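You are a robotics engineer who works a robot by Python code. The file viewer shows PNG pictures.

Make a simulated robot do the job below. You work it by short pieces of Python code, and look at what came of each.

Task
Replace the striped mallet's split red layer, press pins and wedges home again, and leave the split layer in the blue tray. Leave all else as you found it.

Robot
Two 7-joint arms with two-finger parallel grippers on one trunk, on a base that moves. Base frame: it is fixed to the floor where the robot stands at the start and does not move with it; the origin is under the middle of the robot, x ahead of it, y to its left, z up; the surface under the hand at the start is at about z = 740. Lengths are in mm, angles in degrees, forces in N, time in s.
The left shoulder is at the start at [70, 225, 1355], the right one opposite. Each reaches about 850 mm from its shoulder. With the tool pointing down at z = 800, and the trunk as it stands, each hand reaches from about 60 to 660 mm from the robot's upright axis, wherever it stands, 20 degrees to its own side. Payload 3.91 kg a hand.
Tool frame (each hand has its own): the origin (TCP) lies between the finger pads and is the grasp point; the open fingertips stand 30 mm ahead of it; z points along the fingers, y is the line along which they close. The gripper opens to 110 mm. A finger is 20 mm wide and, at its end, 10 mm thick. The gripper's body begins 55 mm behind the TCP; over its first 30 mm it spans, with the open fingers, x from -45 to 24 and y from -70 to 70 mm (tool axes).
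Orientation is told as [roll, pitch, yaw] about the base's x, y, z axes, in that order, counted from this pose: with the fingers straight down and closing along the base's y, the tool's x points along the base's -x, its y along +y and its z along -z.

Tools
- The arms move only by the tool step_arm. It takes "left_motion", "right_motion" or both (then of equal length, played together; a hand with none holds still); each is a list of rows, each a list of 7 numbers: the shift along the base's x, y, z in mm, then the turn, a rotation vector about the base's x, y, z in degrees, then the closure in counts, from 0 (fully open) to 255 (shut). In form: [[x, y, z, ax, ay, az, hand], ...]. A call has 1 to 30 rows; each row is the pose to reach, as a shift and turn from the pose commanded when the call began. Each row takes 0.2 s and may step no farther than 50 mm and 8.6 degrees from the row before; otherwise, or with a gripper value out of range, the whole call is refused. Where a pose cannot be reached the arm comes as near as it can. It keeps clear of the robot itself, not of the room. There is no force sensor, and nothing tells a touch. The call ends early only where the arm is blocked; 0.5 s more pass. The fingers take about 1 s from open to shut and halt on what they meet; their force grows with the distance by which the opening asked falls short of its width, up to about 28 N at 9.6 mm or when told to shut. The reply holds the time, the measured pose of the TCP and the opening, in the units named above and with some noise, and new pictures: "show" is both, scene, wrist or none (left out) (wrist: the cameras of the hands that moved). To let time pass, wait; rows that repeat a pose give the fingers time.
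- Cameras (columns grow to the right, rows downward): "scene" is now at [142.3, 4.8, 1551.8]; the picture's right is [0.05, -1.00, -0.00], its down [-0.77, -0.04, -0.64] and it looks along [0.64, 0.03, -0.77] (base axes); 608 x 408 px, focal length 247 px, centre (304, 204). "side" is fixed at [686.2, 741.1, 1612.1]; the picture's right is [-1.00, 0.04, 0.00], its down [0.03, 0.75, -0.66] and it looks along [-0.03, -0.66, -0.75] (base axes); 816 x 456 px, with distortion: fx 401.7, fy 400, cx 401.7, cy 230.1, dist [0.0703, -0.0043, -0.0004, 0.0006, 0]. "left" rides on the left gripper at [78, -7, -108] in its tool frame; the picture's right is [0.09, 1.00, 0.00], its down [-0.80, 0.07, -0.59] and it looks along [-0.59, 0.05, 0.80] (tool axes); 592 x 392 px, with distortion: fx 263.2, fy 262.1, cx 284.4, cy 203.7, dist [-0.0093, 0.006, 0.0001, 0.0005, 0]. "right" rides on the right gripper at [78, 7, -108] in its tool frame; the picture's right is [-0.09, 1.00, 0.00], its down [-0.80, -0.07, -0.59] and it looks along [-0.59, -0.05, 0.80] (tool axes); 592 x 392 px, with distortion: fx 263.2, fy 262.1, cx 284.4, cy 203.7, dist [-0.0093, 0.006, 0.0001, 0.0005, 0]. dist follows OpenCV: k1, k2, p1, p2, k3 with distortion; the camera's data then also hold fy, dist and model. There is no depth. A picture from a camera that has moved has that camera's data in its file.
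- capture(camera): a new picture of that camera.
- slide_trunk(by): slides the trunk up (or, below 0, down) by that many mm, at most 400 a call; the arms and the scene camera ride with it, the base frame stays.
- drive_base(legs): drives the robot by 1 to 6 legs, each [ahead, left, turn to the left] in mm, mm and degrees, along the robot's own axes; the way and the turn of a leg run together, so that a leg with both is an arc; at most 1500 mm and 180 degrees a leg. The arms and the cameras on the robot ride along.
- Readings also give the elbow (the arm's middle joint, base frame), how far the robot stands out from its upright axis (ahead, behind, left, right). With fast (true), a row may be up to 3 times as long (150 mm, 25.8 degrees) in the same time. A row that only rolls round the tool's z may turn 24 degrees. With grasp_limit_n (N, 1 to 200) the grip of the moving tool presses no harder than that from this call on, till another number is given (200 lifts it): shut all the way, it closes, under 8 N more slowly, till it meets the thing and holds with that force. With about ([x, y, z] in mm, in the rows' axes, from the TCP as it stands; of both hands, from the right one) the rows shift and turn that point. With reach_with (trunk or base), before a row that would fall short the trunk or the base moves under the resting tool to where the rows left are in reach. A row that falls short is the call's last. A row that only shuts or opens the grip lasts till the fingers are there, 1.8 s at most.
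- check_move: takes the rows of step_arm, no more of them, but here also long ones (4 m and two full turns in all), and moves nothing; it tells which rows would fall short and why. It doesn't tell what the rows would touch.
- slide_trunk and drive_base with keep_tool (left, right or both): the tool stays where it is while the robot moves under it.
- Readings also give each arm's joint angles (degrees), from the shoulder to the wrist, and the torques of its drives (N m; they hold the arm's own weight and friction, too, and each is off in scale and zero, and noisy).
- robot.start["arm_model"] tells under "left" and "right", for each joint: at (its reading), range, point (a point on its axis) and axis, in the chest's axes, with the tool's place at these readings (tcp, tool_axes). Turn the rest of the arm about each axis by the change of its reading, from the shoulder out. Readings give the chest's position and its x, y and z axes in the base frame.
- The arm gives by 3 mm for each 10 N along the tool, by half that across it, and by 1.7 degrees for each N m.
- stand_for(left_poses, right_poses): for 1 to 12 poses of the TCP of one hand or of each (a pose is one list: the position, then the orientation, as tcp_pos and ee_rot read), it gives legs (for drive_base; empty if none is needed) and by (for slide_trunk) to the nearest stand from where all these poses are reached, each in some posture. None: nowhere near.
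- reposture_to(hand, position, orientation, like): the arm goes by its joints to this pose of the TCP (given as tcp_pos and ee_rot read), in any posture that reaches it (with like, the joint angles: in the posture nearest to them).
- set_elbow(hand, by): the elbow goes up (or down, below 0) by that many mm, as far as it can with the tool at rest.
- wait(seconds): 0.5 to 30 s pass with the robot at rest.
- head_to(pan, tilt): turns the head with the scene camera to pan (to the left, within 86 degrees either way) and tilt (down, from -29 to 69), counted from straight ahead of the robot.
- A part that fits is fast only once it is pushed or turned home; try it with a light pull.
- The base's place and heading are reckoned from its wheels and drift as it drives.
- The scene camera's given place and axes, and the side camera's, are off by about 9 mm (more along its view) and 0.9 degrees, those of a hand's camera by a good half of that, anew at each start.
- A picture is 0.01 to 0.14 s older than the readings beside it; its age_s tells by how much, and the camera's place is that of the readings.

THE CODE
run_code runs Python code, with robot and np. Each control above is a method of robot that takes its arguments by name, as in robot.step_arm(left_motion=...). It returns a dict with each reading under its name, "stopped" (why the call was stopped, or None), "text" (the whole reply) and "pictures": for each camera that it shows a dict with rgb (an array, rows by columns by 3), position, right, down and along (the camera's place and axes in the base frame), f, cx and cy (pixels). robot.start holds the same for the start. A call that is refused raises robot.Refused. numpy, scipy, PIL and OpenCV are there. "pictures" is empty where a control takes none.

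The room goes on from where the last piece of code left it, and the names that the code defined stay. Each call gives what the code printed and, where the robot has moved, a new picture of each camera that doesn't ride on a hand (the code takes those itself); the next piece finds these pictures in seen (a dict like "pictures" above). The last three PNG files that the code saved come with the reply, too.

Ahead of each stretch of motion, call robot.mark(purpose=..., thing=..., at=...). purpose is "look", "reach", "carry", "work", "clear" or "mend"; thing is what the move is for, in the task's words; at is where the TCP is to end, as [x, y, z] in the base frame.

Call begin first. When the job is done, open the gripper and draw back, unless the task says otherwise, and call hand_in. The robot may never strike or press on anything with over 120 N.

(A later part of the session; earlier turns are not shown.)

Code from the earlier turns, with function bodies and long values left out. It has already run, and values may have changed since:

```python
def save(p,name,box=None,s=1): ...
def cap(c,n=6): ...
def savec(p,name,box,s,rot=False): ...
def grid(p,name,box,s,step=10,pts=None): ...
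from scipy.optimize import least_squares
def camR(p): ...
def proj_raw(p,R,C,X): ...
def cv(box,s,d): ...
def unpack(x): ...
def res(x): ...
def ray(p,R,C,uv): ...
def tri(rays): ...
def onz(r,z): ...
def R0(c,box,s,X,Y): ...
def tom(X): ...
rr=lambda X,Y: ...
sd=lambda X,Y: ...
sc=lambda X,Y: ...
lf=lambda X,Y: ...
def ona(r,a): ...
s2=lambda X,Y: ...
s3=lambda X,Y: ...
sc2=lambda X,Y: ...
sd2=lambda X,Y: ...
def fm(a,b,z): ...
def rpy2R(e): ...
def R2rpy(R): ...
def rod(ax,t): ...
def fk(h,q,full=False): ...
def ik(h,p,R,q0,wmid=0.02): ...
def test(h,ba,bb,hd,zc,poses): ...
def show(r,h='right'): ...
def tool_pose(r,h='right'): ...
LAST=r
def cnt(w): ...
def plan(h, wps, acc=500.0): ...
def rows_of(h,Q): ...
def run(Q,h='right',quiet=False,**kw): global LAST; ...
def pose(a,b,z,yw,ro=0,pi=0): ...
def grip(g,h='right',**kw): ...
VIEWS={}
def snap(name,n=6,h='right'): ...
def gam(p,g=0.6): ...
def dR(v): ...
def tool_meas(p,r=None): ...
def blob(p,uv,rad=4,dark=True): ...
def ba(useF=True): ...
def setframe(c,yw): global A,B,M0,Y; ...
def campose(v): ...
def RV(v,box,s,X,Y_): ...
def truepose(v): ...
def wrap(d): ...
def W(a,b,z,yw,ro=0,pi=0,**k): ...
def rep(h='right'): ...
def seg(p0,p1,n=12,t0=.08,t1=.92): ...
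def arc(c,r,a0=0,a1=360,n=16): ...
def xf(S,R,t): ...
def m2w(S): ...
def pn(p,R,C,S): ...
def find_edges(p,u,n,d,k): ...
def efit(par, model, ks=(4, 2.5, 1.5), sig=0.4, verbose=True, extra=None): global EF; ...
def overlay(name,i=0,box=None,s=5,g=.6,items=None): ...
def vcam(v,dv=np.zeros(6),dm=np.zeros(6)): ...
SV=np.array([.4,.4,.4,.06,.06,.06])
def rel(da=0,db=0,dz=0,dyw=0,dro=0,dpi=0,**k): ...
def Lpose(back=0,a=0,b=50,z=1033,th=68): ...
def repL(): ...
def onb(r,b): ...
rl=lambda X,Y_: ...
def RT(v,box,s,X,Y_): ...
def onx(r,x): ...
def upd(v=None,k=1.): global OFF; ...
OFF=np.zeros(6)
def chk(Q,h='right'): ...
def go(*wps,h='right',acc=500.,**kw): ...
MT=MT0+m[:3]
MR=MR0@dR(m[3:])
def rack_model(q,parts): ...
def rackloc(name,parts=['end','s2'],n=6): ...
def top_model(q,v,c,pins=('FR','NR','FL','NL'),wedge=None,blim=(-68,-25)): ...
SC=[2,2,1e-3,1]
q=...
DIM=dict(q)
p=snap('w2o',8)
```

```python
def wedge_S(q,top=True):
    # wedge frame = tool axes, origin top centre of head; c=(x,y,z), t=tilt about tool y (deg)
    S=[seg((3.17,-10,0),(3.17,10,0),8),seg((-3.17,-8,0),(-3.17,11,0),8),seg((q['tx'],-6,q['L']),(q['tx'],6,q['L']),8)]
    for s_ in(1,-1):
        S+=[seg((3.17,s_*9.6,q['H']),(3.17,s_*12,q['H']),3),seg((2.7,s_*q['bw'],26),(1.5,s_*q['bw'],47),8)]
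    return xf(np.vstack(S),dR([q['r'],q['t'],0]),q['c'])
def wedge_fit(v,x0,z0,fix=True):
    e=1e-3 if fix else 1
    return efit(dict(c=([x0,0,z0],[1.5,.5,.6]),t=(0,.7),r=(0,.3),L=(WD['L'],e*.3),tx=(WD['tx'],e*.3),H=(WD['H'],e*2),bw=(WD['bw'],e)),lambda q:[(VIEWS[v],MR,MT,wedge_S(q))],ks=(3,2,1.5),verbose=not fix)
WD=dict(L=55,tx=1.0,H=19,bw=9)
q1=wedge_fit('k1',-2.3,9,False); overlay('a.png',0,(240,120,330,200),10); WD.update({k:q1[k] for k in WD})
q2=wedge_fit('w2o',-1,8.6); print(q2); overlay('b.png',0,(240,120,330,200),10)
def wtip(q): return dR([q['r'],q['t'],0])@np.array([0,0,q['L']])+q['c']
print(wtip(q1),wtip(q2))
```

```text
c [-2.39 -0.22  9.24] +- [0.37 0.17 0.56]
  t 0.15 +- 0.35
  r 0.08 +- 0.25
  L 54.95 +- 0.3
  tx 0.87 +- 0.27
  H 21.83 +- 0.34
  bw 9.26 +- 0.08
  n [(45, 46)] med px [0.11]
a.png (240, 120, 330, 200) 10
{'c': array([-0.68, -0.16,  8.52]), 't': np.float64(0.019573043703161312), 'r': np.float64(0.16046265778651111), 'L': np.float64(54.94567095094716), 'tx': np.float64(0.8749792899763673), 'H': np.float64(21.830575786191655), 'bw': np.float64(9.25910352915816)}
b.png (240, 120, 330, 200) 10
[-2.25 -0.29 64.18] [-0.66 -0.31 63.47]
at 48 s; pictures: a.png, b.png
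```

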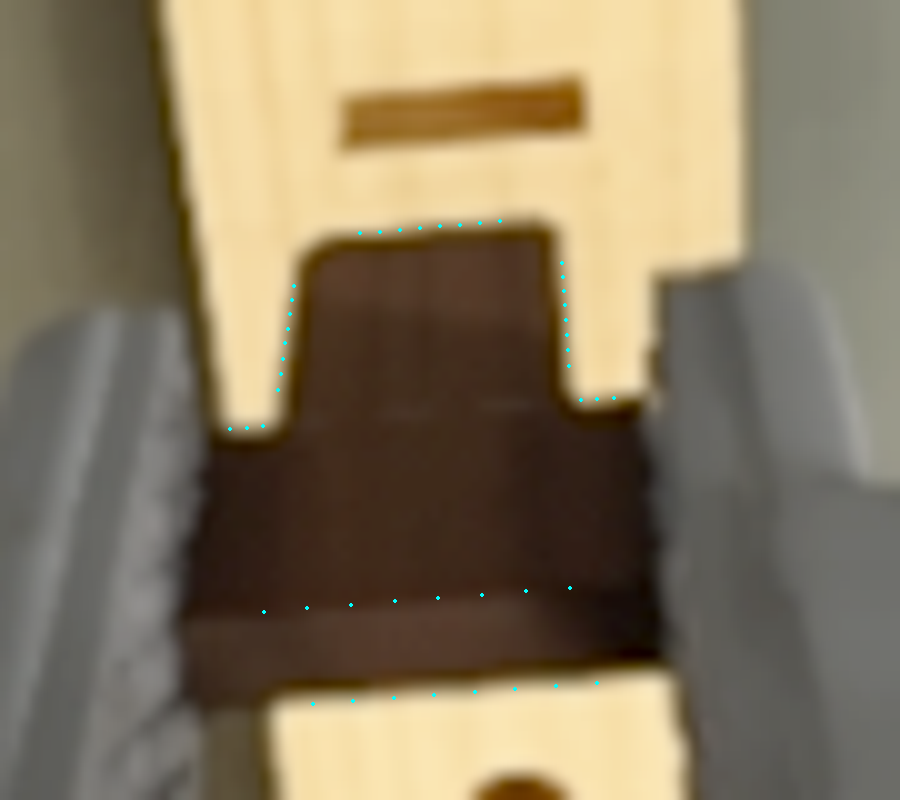

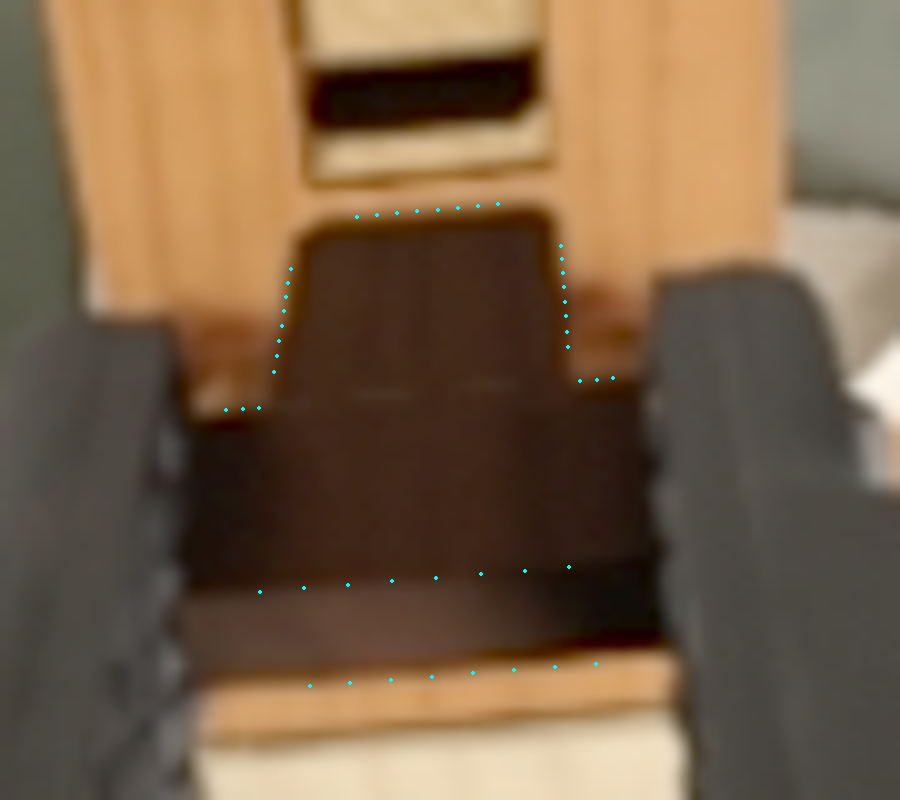

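```python
def RVt(v,box,s,X,Y_):
    t=VIEWS[v]['true'];Rt=rpy2R(t[3:]); return ray(VIEWS[v],Rt@MR,t[:3]+Rt@MT,(box[0]+X/s,box[1]+Y_/s))
c=np.array([tom(onz(RVt('k4',(240,90),10,*q),770)) for q in [(342,1013),(597,995),(597,1047),(345,1064)]]);print(c,c.mean(0))
S1=c.mean(0)
robot.mark(purpose='carry',thing='left wedge (to the rack)',at=list(fm(100,-295.7,810)))
upd('w2o',.5); OFF[3:5]=0
go(W(125,-170,1130,90,r=110),W(S1[0]-.3,S1[1]-.66,900,90,r=35),W(S1[0]-.3,S1[1]-.66,840,90,v=90))
def rack_model(q,parts):
    z=770.;S=[]
    if 'end' in parts: S+=[seg((78,-355.3,z),(122,-355.3,z)),seg((77.7,-355.3,z),(77.7,-325,z)),seg((122,-355.3,z),(122,-325,z))]
    if 's2' in parts: S+=[seg((90,-332.45,z),(109.6,-332.45,z))]
    if 's1' in parts: S+=[seg((90,S1[1]-2.3,z),(109.6,S1[1]-2.3,z)),seg((77.7,-320,z),(77.7,-295,z)),seg((122,-320,z),(122,-295,z))]
    return np.vstack(S)
p=rackloc('k8',['end','s1']); overlay('a.png',0,(220,30,350,200),7)
```

```text
[[ 109.37 -297.99  770.  ]
 [  89.94 -297.78  770.  ]
 [  90.25 -292.97  770.  ]
 [ 109.72 -293.24  770.  ]] [  99.82 -295.5   770.  ]
t 52.2 aim [  99.52 -296.16  840.  ] meas [ 101.34 -296.69  839.8 ] rot [-0.2  0.2] 89.8 open 26.7 tq [10.14, 0.15, 6.24, 0.33, -0.13, -0.07, 0.06]
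true tool [ 101.03 -297.08  840.01] [-0.09  0.15 89.81] d [-0.04 -0.27  0.2 ] q [95.5, 75.4, -124.9, 112.8, -61.9, -10.1, 46.4]
a.png (220, 30, 350, 200) 7
at 52 s; pictures: scene, side, a.png
```

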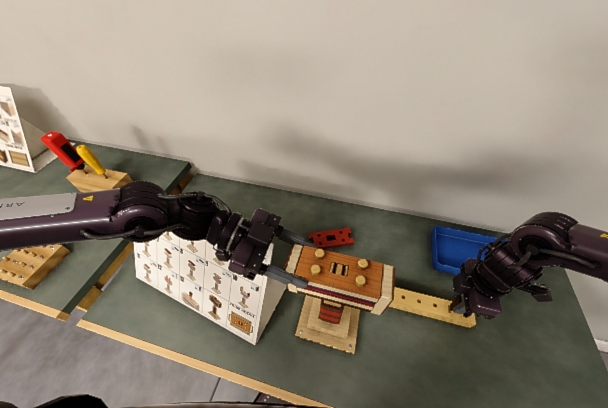

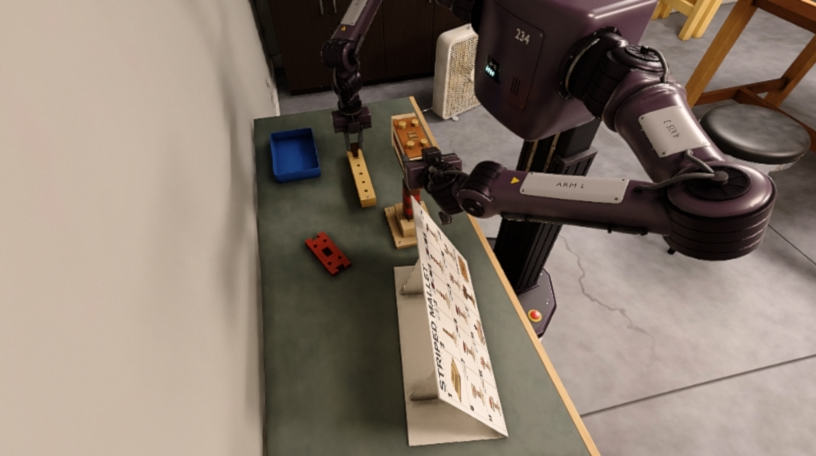

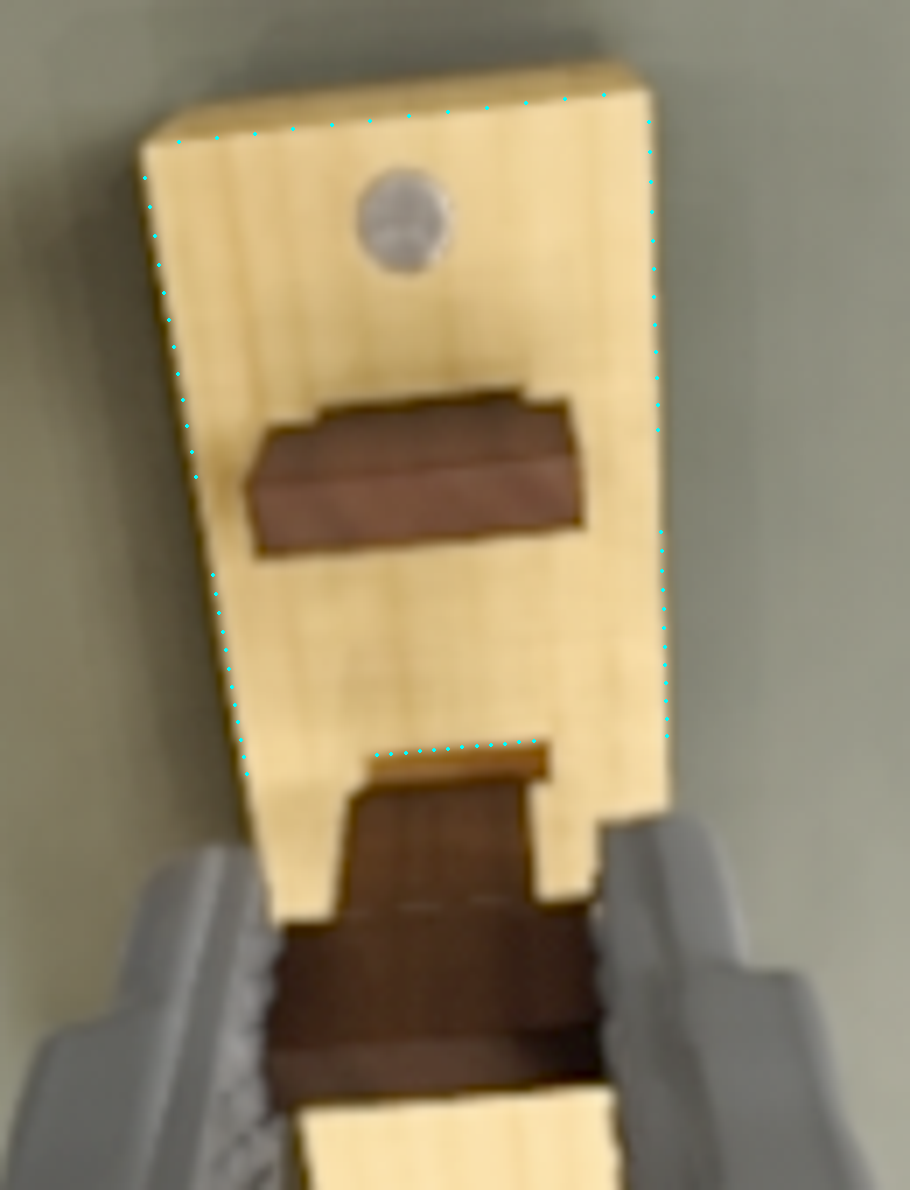

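```python
def tipw(p,tip): t=p['true']; return tom(t[:3]+rpy2R(t[3:])@np.array(tip))
go(rel(da=-1.0,db=.7,dz=-4.5,v=15))
p=rackloc('k9',['end','s1']); e=tipw(p,wtip(q2))-S1; print('err',e)
if abs(e[0])<1.0 and abs(e[1])<1.0:
    go(rel(da=-e[0]*.5,db=-e[1]*.5,dz=-4,v=15),rel(da=-e[0]*.5,db=-e[1]*.5,dz=-24.5,v=25))
    p=rackloc('k10',['end'])
grid(gam(p,.7),'a.png',(220,30,350,200),7)
```

```text
t 53.1 aim [  98.52 -295.46  835.5 ] meas [ 100.31 -296.26  836.1 ] rot [-0.2  0.2] 89.8 open 26.7 tq [10.19, -0.14, 6.63, -0.21, 0.02, 0.07, 0.04]
true tool [  99.68 -296.54  835.97] [-0.11  0.16 89.83] d [-0.28 -0.86  0.28] q [94.8, 75.1, -125.0, 112.5, -61.1, -10.4, 46.4]
err [ 0.29 -0.57  2.5 ]
t 54.7 aim [  98.38 -295.17  811.  ] meas [  98.83 -295.53  810.9 ] rot [-0.2  0.2] 89.8 open 26.7 tq [10.44, 2.1, 5.92, 0.76, 0.04, -0.08, -0.01]
true tool [  99.64 -296.19  811.29] [-0.08  0.16 89.79] d [ 0.76 -0.77  0.6 ] q [85.3, 73.5, -119.6, 109.2, -57.7, -12.3, 44.5]
at 55 s; pictures: scene, side, a.png
```

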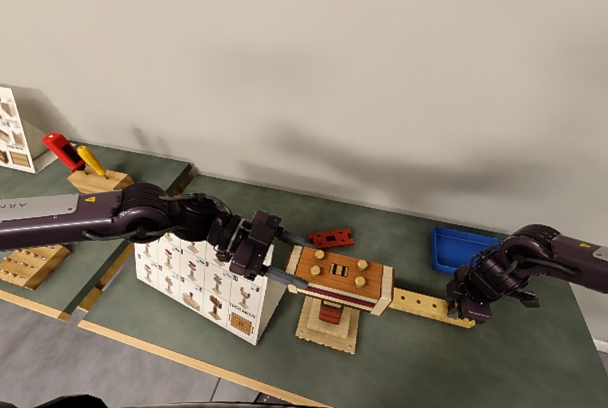

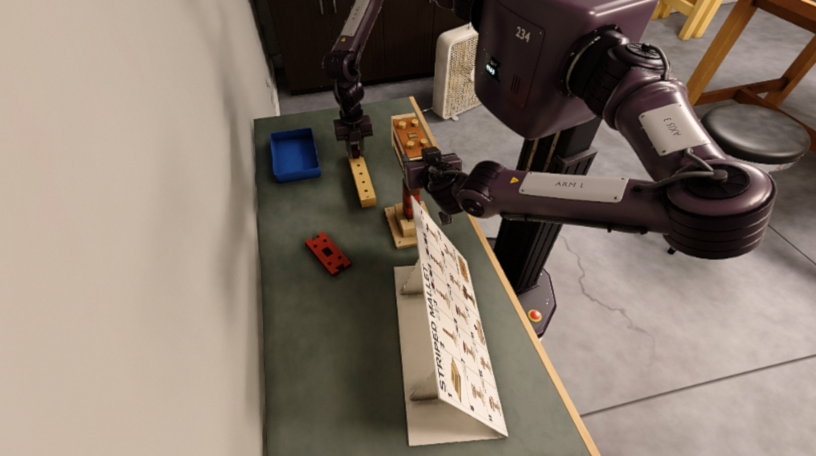

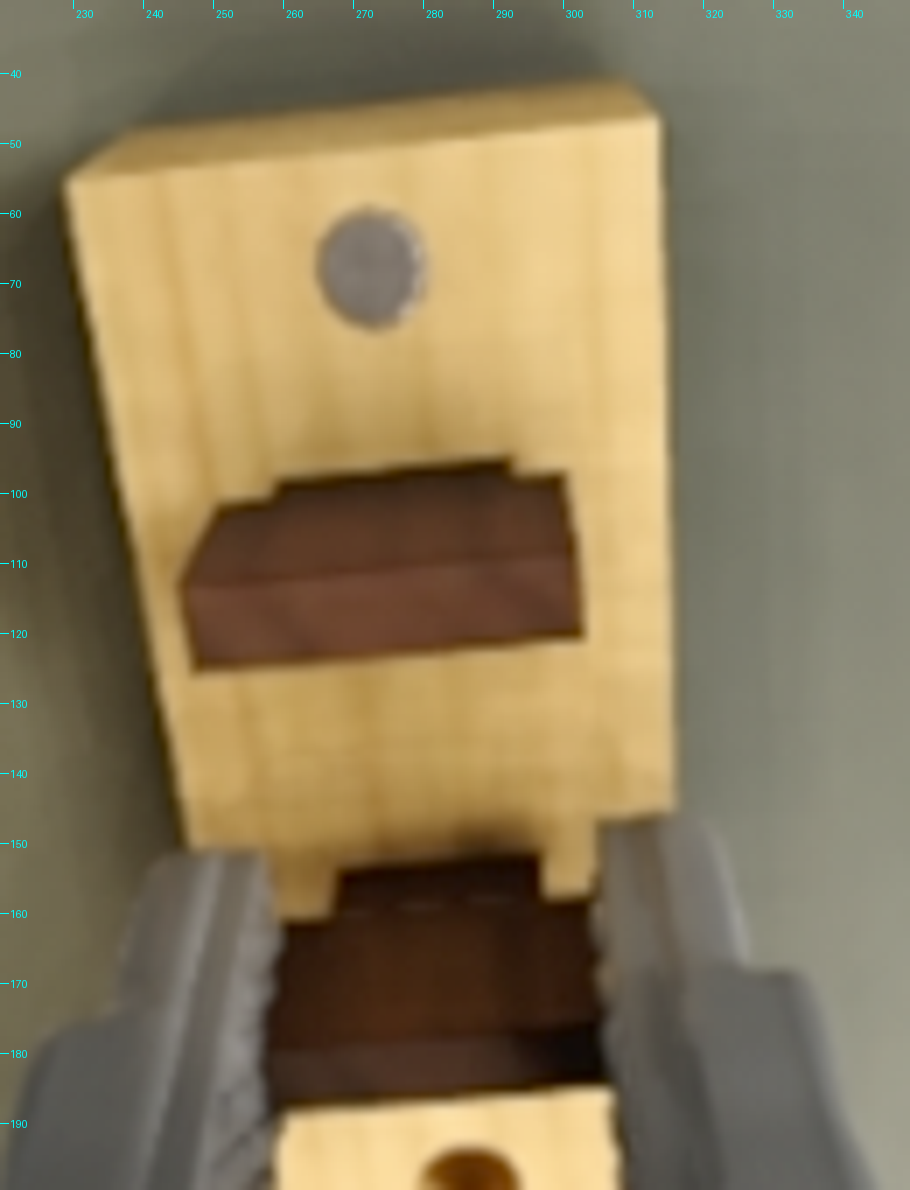

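```python
robot.mark(purpose='clear',thing='left wedge',at=list(fm(100,-296,860)))
grip(cnt(40)); p=rackloc('k11',['end']); upd('k11',.7); OFF[3:5]=0
robot.mark(purpose='reach',thing='far right pin',at=list(fm(15,-35,1082)))
go(W(99.6,-296,870,90,r=35,v=150),W(130,-175,1080,140,r=90,g=cnt(32)),W(14.7,-34.9,1135,180,r=30),W(14.7,-34.9,1089,180,v=90))
p=snap('p1a',8); print(tom(truepose('p1a')[:3]),truepose('p1a')[3:],upd('p1a'),LAST['right_joint angles'])
grid(gam(p),'a.png',(60,60,420,250),4)
```

```text
t 55.6 aim [  98.38 -295.17  811.  ] meas [  99.09 -295.28  810.4 ] rot [-0.2  0.1] 89.8 open 39.9 tq [10.41, 2.04, 5.77, 0.27, -0.03, 0.01, 0.05]
true tool [  99.77 -296.13  810.86] [-0.07  0.06 89.85] d [ 0.59 -0.57  0.34] q [85.2, 73.3, -119.6, 109.0, -57.6, -12.2, 44.5]
t 60.2 aim [  14.7  -34.9 1089. ] meas [  14.24  -33.17 1088.1 ] rot [-0.1  0.1] 180.1 open 32.8 tq [11.94, 1.54, 4.91, -5.35, -0.16, -0.1, 0.01]
[  13.26  -32.75 1088.26] [  -0.01    0.06 -167.77] [-2.73  5.19 -2.77 -0.01  0.06  0.01] [136.8, 29.9, -112.1, 131.9, -64.7, 31.2, 22.7]
at 60 s; pictures: scene, side, a.png
```

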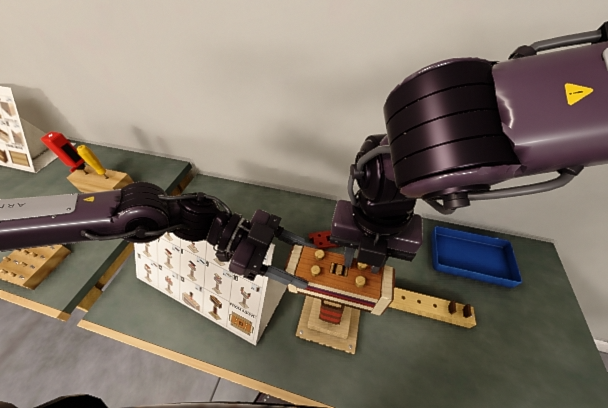

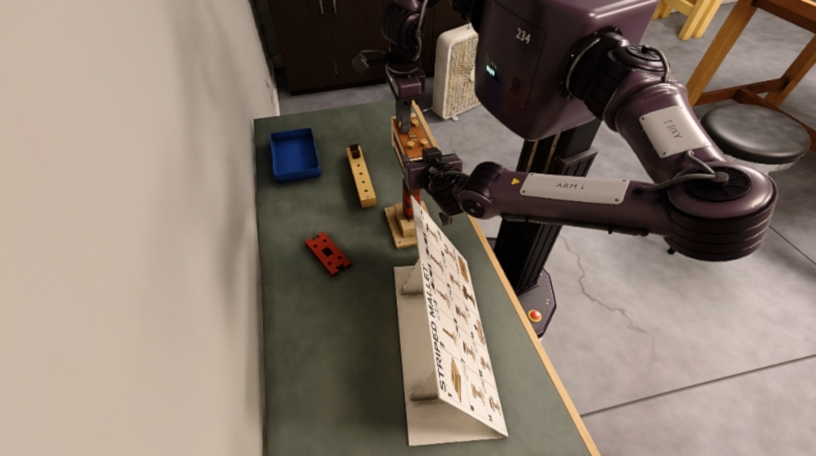

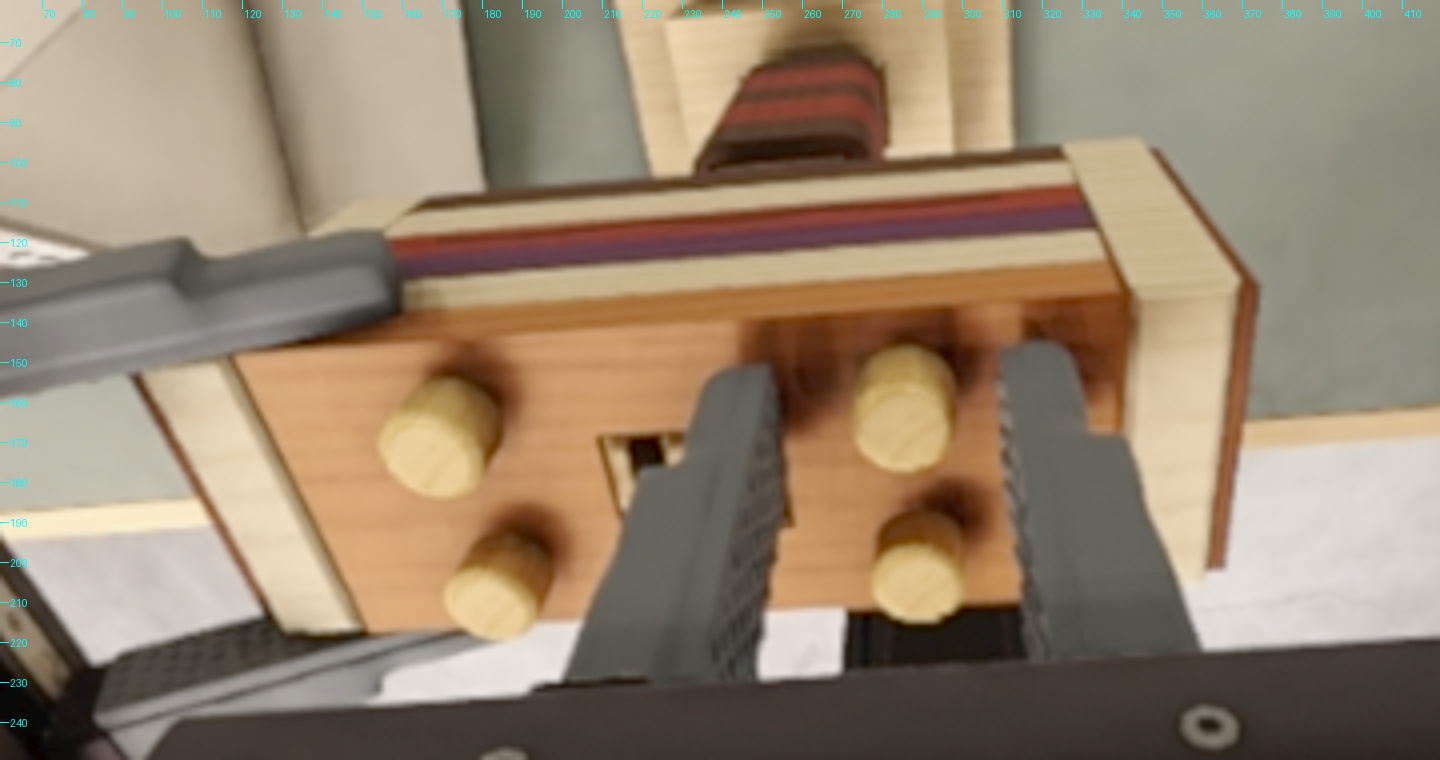

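```python
def side_model(q,c,pins=('FR','NR','FL','NL'),bl=(-66,45),near=((-45,-25),(20,66))):
    w,z=q['w'],q['z']; S=[seg((w,bl[0],z),(w,bl[1],z),12)]+[seg((-w,b0,z),(-w,b1,z),6) for b0,b1 in near]
    for k in (1,2,4,5): S.append(seg((w,bl[0],z-k*q['t']),(w,bl[1],z-k*q['t']),10))
    for k in pins: S.append(arc(((1 if k[0]=='F' else -1)*q['pa'],(1 if k[1]=='L' else -1)*q['pb'],q['pz']),q['pr'],100,260,10))
    return m2w(xf(np.vstack(S),dR([0,0,c[3]]),c[:3]))
D=DIM
par=dict(c=([0,0,0,-.3],SC),c2=([0,1.9,0.4,-.3],[2,2,.5,1]),dc=([0,0,0,0],[.3,.3,.2,.1]),w=(28.8,1),t=(13.7,.5),z=(1049.7,3),pa=(14.9,1),pb=(36.7,1),pz=(1060.6,3),pr=(8,1),wz=(1075,3),wb=(7.3,1),wt=(3.2,1),ww=(13.9,1),
   dm=(np.zeros(6),[.4,.6,.8,.1,.15,.1]),**{v:(np.zeros(6),SV) for v in('v2','v3','w2a','w2o','p1a')})
q=efit(par,lambda q:[(*vcam('v2',q['v2'],q['dm']),top_model(q,'v2',q['c'],wedge=[-1,1],blim=(-68,10))),(*vcam('v3',q['v3'],q['dm']),top_model(q,'v3',q['c'],pins=('FR','NR'),wedge=[-1])),(*vcam('w2a',q['w2a'],q['dm']),top_model(q,'w2a',q['c2'],wedge=[1],blim=(-68,-10))),
  (*vcam('w2o',q['w2o'],q['dm']),top_model(q,'w2o',q['c2'],pins=('FR','NR'),blim=(-68,10))),(*vcam('p1a',q['p1a'],q['dm']),side_model(q,q['c2']+q['dc']))],ks=(3,2,1.5))
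overlay('a.png',4,(100,90,380,230),5)
print(tom(VIEWS['p1a']['tm'][0]+q['p1a'][:3]))
```

```text
c [ 0.1  -0.08 -0.   -0.3 ] +- [0.47 0.5  0.   0.14]
  c2 [-0.45  2.    1.06 -0.51] +- [0.41 0.39 0.34 0.13]
  dc [-0.13 -0.03  0.06 -0.2 ] +- [0.29 0.29 0.19 0.08]
  w 28.79 +- 0.16
  t 13.96 +- 0.15
  z 1049.63 +- 1.08
  pa 14.94 +- 0.09
  pb 36.64 +- 0.2
  pz 1060.5 +- 1.05
  pr 7.96 +- 0.07
  wz 1074.93 +- 0.99
  wb 7.3 +- 0.07
  wt 3.17 +- 0.04
  ww 13.92 +- 0.09
  dm [ 0.28  0.35 -0.03  0.02 -0.12 -0.05] +- [0.34 0.41 0.74 0.08 0.1  0.09]
  v2 [-0.18  0.78  0.17 -0.    0.01 -0.02] +- [0.29 0.3  0.32 0.06 0.06 0.06]
  v3 [ 0.17 -0.78  0.26 -0.01 -0.01  0.02] +- [0.29 0.3  0.3  0.06 0.06 0.06]
  w2a [-0.33  0.2   0.44  0.02  0.03 -0.06] +- [0.28 0.29 0.28 0.06 0.06 0.05]
  w2o [ 0.15 -0.3  -0.61 -0.   -0.   -0.01] +- [0.29 0.29 0.34 0.06 0.06 0.06]
  p1a [ 0.21  0.1  -0.26  0.05  0.    0.07] +- [0.37 0.36 0.32 0.06 0.06 0.06]
  n [(115, 116), (71, 74), (93, 94), (52, 52), (97, 104)] med px [0.15, 0.09, 0.16, 0.18, 0.26]
a.png (100, 90, 380, 230) 5
[  13.48  -32.7  1088.  ]
at 60 s; pictures: a.png
```

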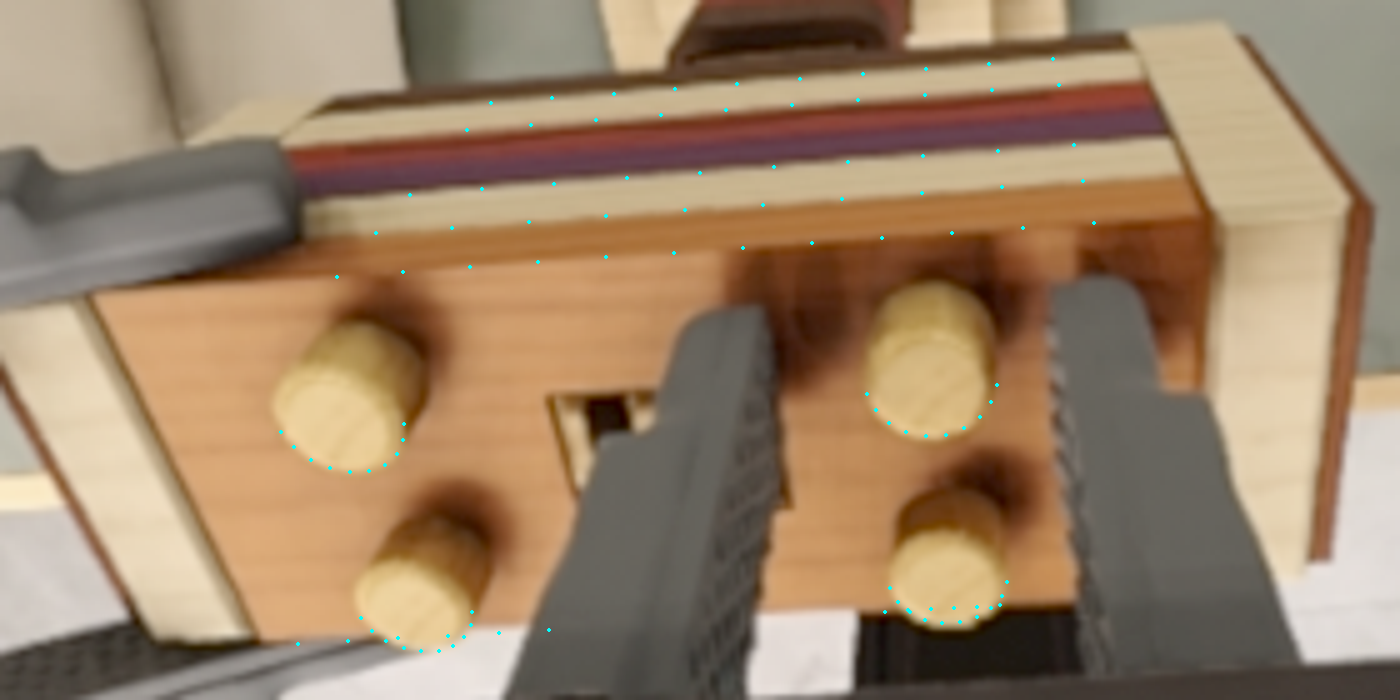

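```python
MT=MT+q['dm'][:3]; MR=MR@dR(q['dm'][3:]); DIM.update({k:q[k] for k in('w','t','z','pa','pb','pz','pr','wz','wb','wt','ww')}); CM=q['c2']+q['dc']
def pinpos(k,c): return dR([0,0,c[3]])@np.array([(1 if k[0]=='F' else -1)*DIM['pa'],(1 if k[1]=='L' else -1)*DIM['pb'],DIM['z']])+c[:3]
print(pinpos('FR',CM))
go(rel(da=.3,db=-1.7,dz=-5.3,v=20))
robot.mark(purpose='work',thing='far right pin (pull out)',at=list(fm(14,-35,1180)))
grip(255); p=snap('p1g',6)
go(rel(dz=22,v=20));repL()
p=snap('p1u',6)
grid(gam(VIEWS['p1g']),'a.png',(160,90,400,240),5);grid(gam(p),'b.png',(160,90,400,240),5)
```

```text
[  13.9   -34.85 1050.76]
t 60.9 aim [  13.56  -34.45 1082.96] meas [  14.86  -35.56 1083.2 ] rot [-0.1  0.2] 180.1 open 32.8 tq [10.45, 1.67, 4.69, -4.64, 0.04, -0.04, 0.03]
t 61.7 aim [  13.56  -34.45 1082.96] meas [  14.91  -35.77 1083.  ] rot [-0.2  0.1] 180.1 open 14.4 tq [11.75, 0.49, 4.74, -4.7, -0.31, 0.06, 0.07]
t 63.3 aim [  13.56  -34.45 1104.96] meas [  15.79  -35.96 1107.  ] rot [-0.2  0. ] 180.1 open 14.4 tq [14.25, 1.9, 6.85, -7.43, -0.56, -0.07, 0.01]
L t 63.3 cmd [   1.7    77.82 1041.24] meas [   0.93   77.88 1043.3 ] rot [0.6, -68.5, -78.6] open 57.7 tq [6.08, -1.51, 5.25, 0.65, 0.42, 0.25, 0.03] q [99.9, 64.6, -121.7, 127.6, -13.3, 33.0, 60.7]
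at 63 s; pictures: scene, side, a.png, b.png
```

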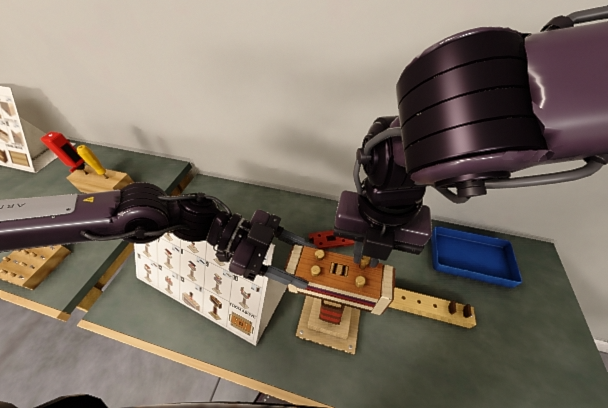

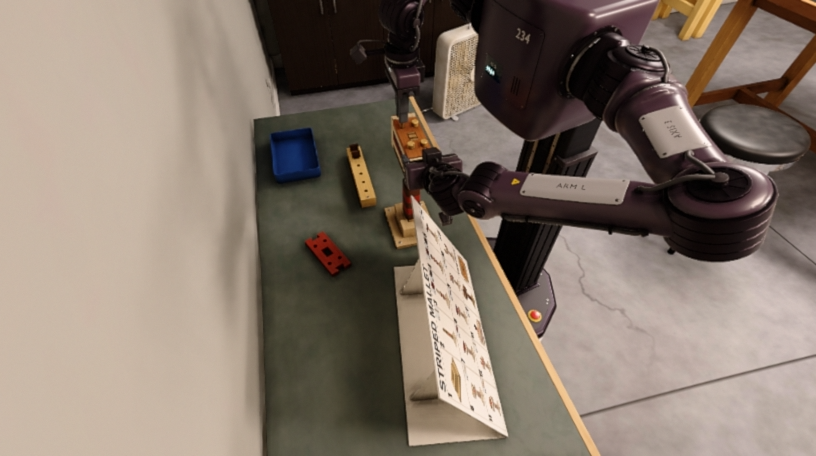

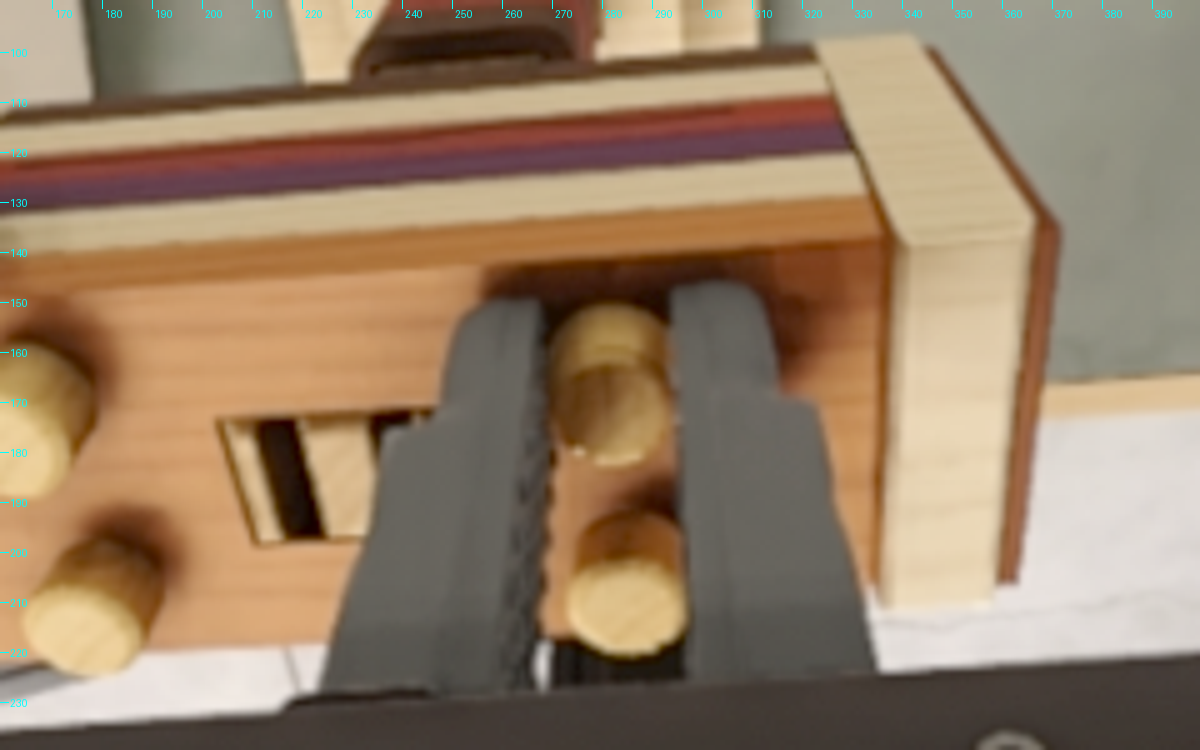

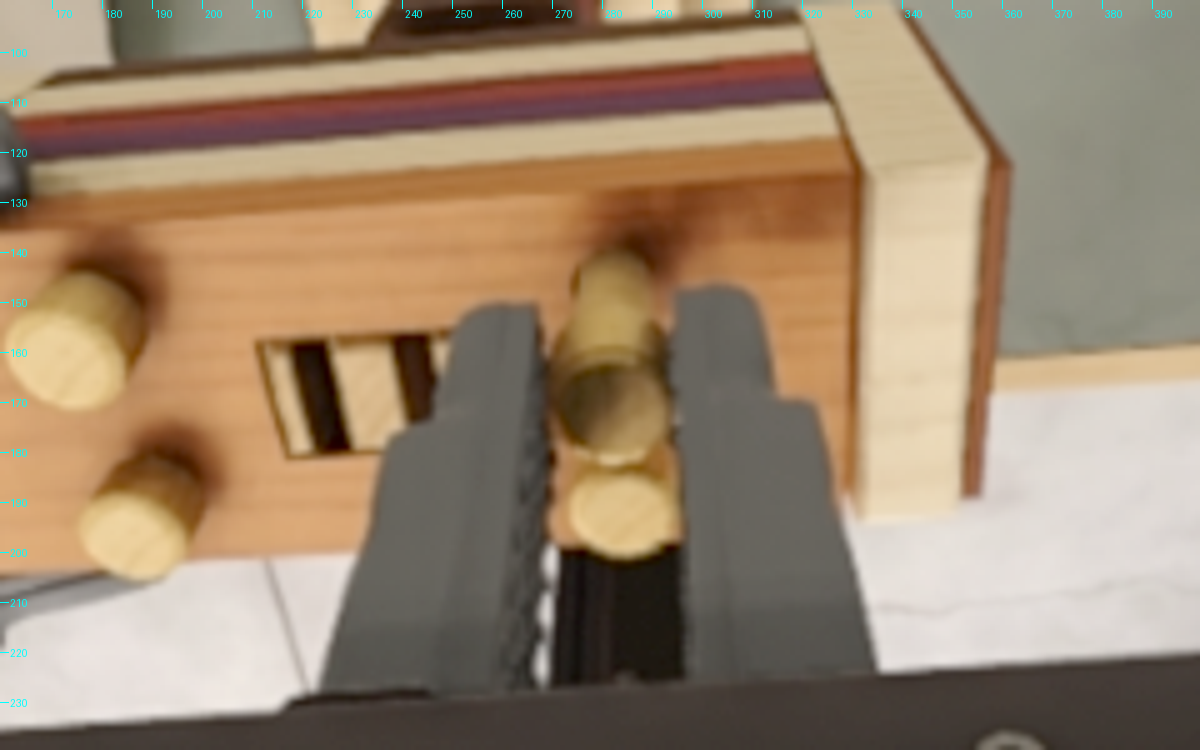

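```python
go(rel(da=-1.2,db=.5,dz=10,v=40),rel(da=-1.2,db=.5,dz=82,v=60))
p=snap('p1o',8); print(tom(truepose('p1o')[:3]),truepose('p1o')[3:])
grid(gam(p),'a.png',(200,60,360,240),6)
pl=cap('left',4);grid(pl,'b.png',(180,160,380,270),6)
grid(cap('side',4),'c.png',(370,50,450,170),8)
```

```text
t 65.2 aim [  12.36  -33.95 1186.96] meas [  15.1   -36.32 1186.3 ] rot [-0.1  0.1] 180.2 open 14.4 tq [9.79, 0.62, 4.96, -7.05, -0.09, 0.05, 0.1]
[  14.18  -36.4  1186.75] [  -0.03    0.08 -167.69]
at 65 s; pictures: scene, side, a.png, b.png, c.png
```

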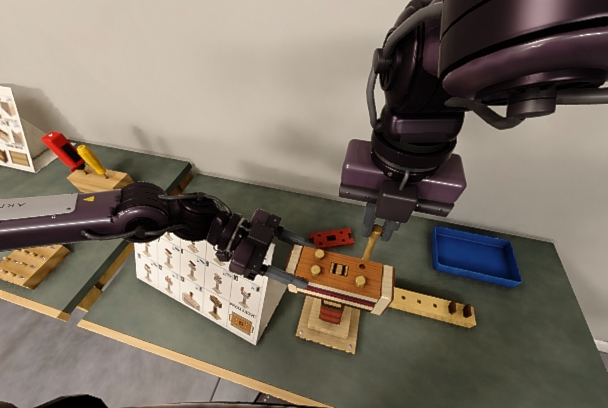

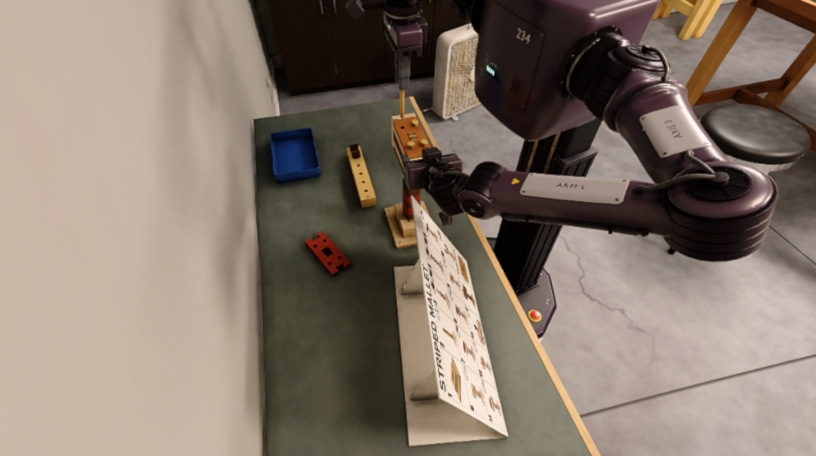

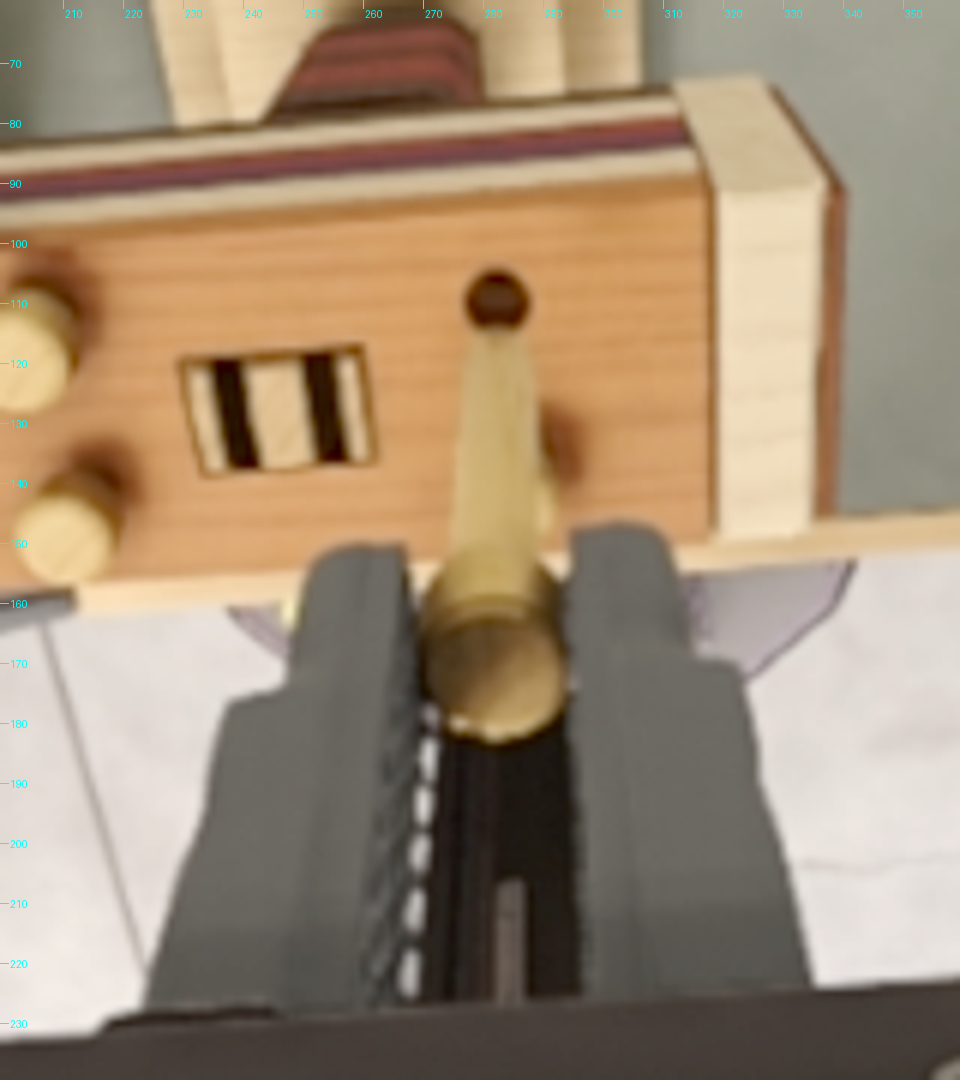

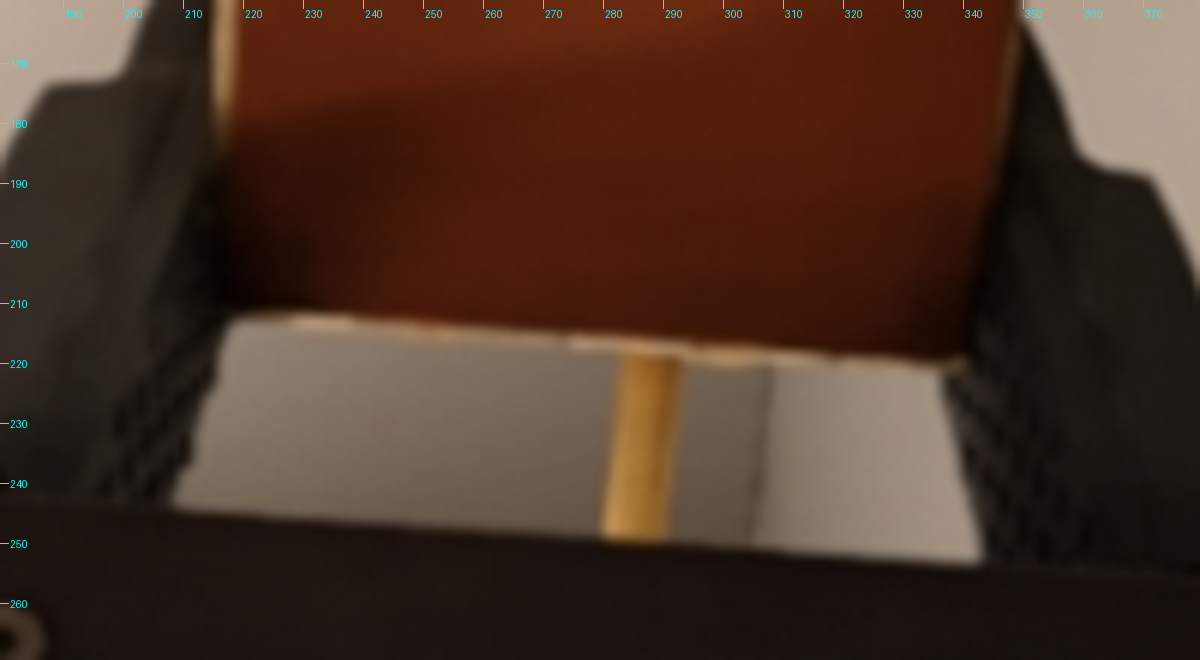

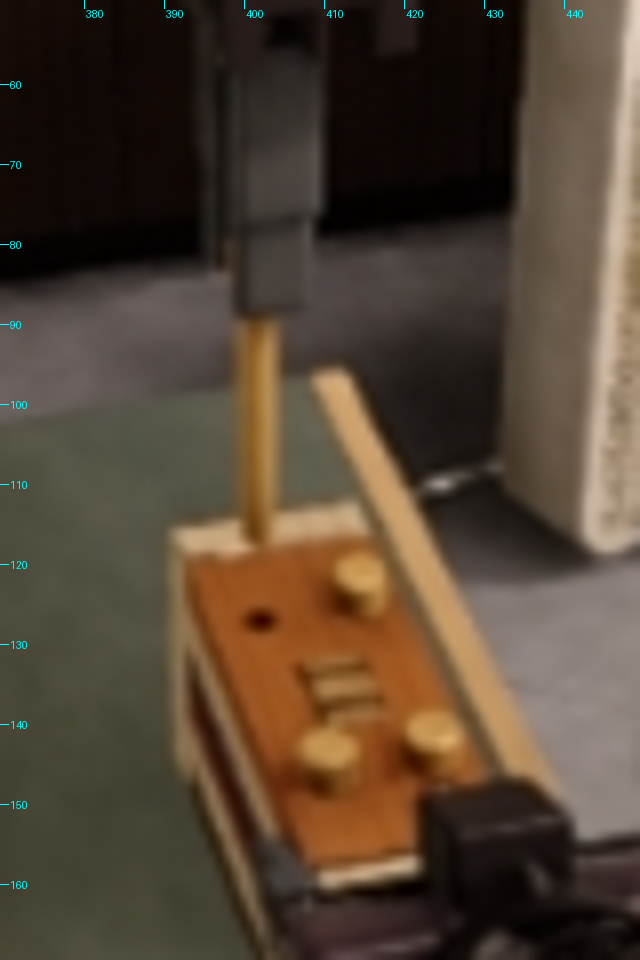

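```python
def cyl_sil(P0_,P1_,r,C,n=10):
    P0_=np.array(P0_,float);P1_=np.array(P1_,float); d=(P1_-P0_)/np.linalg.norm(P1_-P0_); v=C-P0_; v=v-d*(v@d); Dn=np.linalg.norm(v); v/=Dn; w=np.cross(d,v); c=r/Dn; s=np.sqrt(1-c*c)
    return [seg(P0_+r*(c*v+sg*s*w),P1_+r*(c*v+sg*s*w),n,0,1) for sg in(1,-1)]
def pin_S(q):
    R=dR([q['r'],q['t'],0]); c=np.array(q['c']); Cl=R.T@(MT-c)   # origin: underside of head, z down the shaft
    S=cyl_sil((0,0,22),(0,0,q['L']-8),q['rs'],Cl,12)+[arc((0,0,q['L']),q['rt'],-40,40,7),arc((0,0,-q['H']),7.96,135,225,8)]
    return xf(np.vstack(S),R,c)
PD=dict(L=77,rs=4.5,rt=3.3,H=10.9)
def pin_fit(v,z0,fix=True,x0=0,tsig=1.5):
    e=1e-3 if fix else 1
    q=efit(dict(c=([x0,0,z0],[1.5,.5,.4]),t=(0,tsig),r=(0,.5),L=(PD['L'],e*3),rs=(PD['rs'],e*.5),rt=(PD['rt'],e*.3),H=(PD['H'],e*.01)),lambda q:[(VIEWS[v],MR,MT,pin_S(q))],ks=(3,2,1.5),verbose=not fix)
    q['tip']=dR([q['r'],q['t'],0])@np.array([0,0,q['L']])+q['c']; return q
q=pin_fit('p1o',32.2,False,-1,.3); print(q['tip']); overlay('a.png',0,(240,95,330,195),10)
sp=cap('side',6)
Rs=camR(sp);Cs=sp['position']
# side camera: locate relative to the hole
def solve_z(uv,a,b,off):
    f=lambda z:proj_raw(sp,Rs,Cs,fm(a,b,z[0]))[0][1]+off-uv[1]
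    return least_squares(f,[1060.]).x[0]
off=(50+620/8)-proj_raw(sp,Rs,Cs,fm(13.9,-34.9,1050.7))[0][1]
print('tip z',solve_z((0,50+545/8),14,-36.4+3.3,off))
```

```text
c [-0.22 -0.26 32.14] +- [0.27 0.14 0.39]
  t 0.2 +- 0.27
  r 0.26 +- 0.16
  L 80.98 +- 1.58
  rs 5.06 +- 0.08
  rt 3.5 +- 0.28
  H 10.9 +- 0.01
  n [(38, 39)] med px [0.14]
[  0.06  -0.63 113.12]
a.png (240, 95, 330, 195) 10
tip z 1077.3321852483073
at 65 s; pictures: a.png
```

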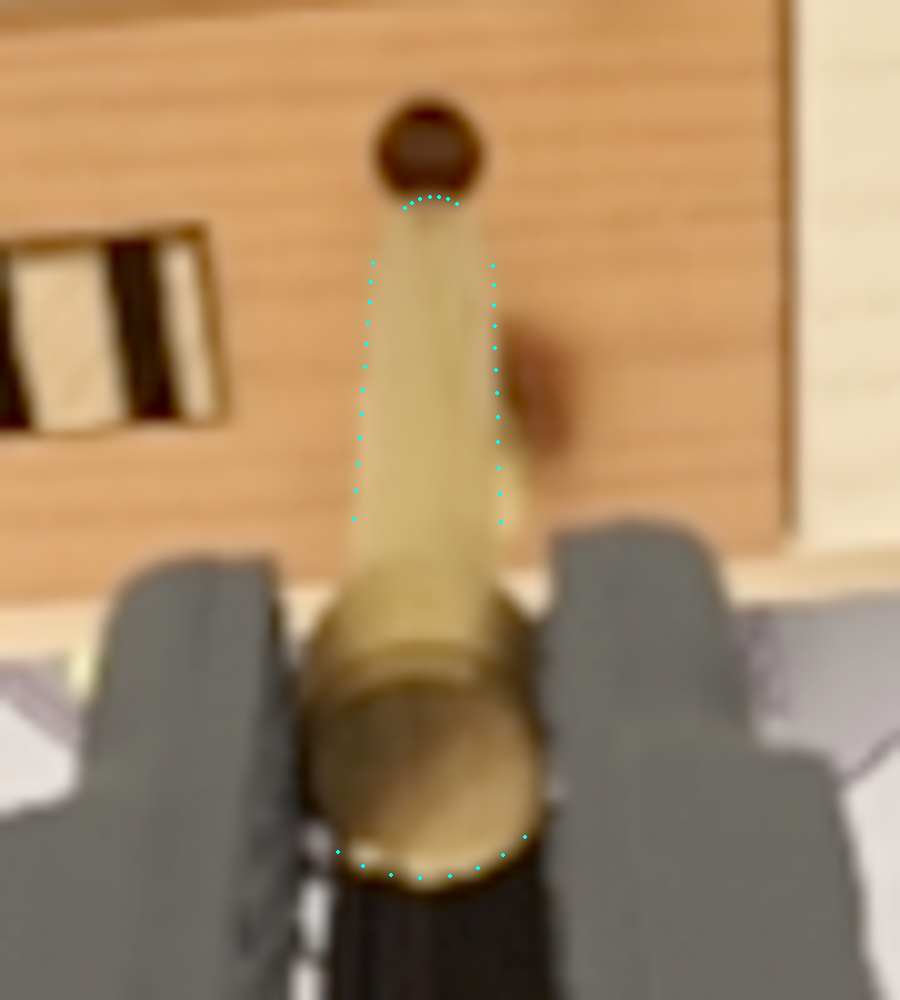

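```python
upd('p1o',.7); OFF[3:5]=0
robot.mark(purpose='carry',thing='far right pin (to the rack)',at=list(fm(100,-260.6,860)))
go(W(125,-140,1186,180,r=100),W(100,-261.2,950,180,r=35),W(100,-261.2,897,180,v=90))
p=snap('r1a',8); print(tom(truepose('r1a')[:3]),truepose('r1a')[3:],upd('r1a'),LAST['right_joint angles'])
grid(gam(p,.9),'a.png',(180,70,400,200),6)
grid(cap('side',6),'c.png',(325,95,385,190),10)
grid(cap('scene',6),'b.png',(390,250,490,340),10)
```

```text
t 69.3 aim [ 100.  -261.2  897. ] meas [ 101.64 -260.44  897.6 ] rot [-0.3  0.1] 180.1 open 14.4 tq [10.53, -1.61, 6.66, -0.55, -0.04, -0.08, 0.03]
[ 100.99 -261.08  897.74] [  -0.18    0.04 -167.74] [-0.18  4.1  -2.18 -0.18  0.04  0.22] [107.2, 72.7, -126.9, 119.7, -69.4, -5.6, -34.1]
at 69 s; pictures: scene, side, a.png, c.png, b.png
```

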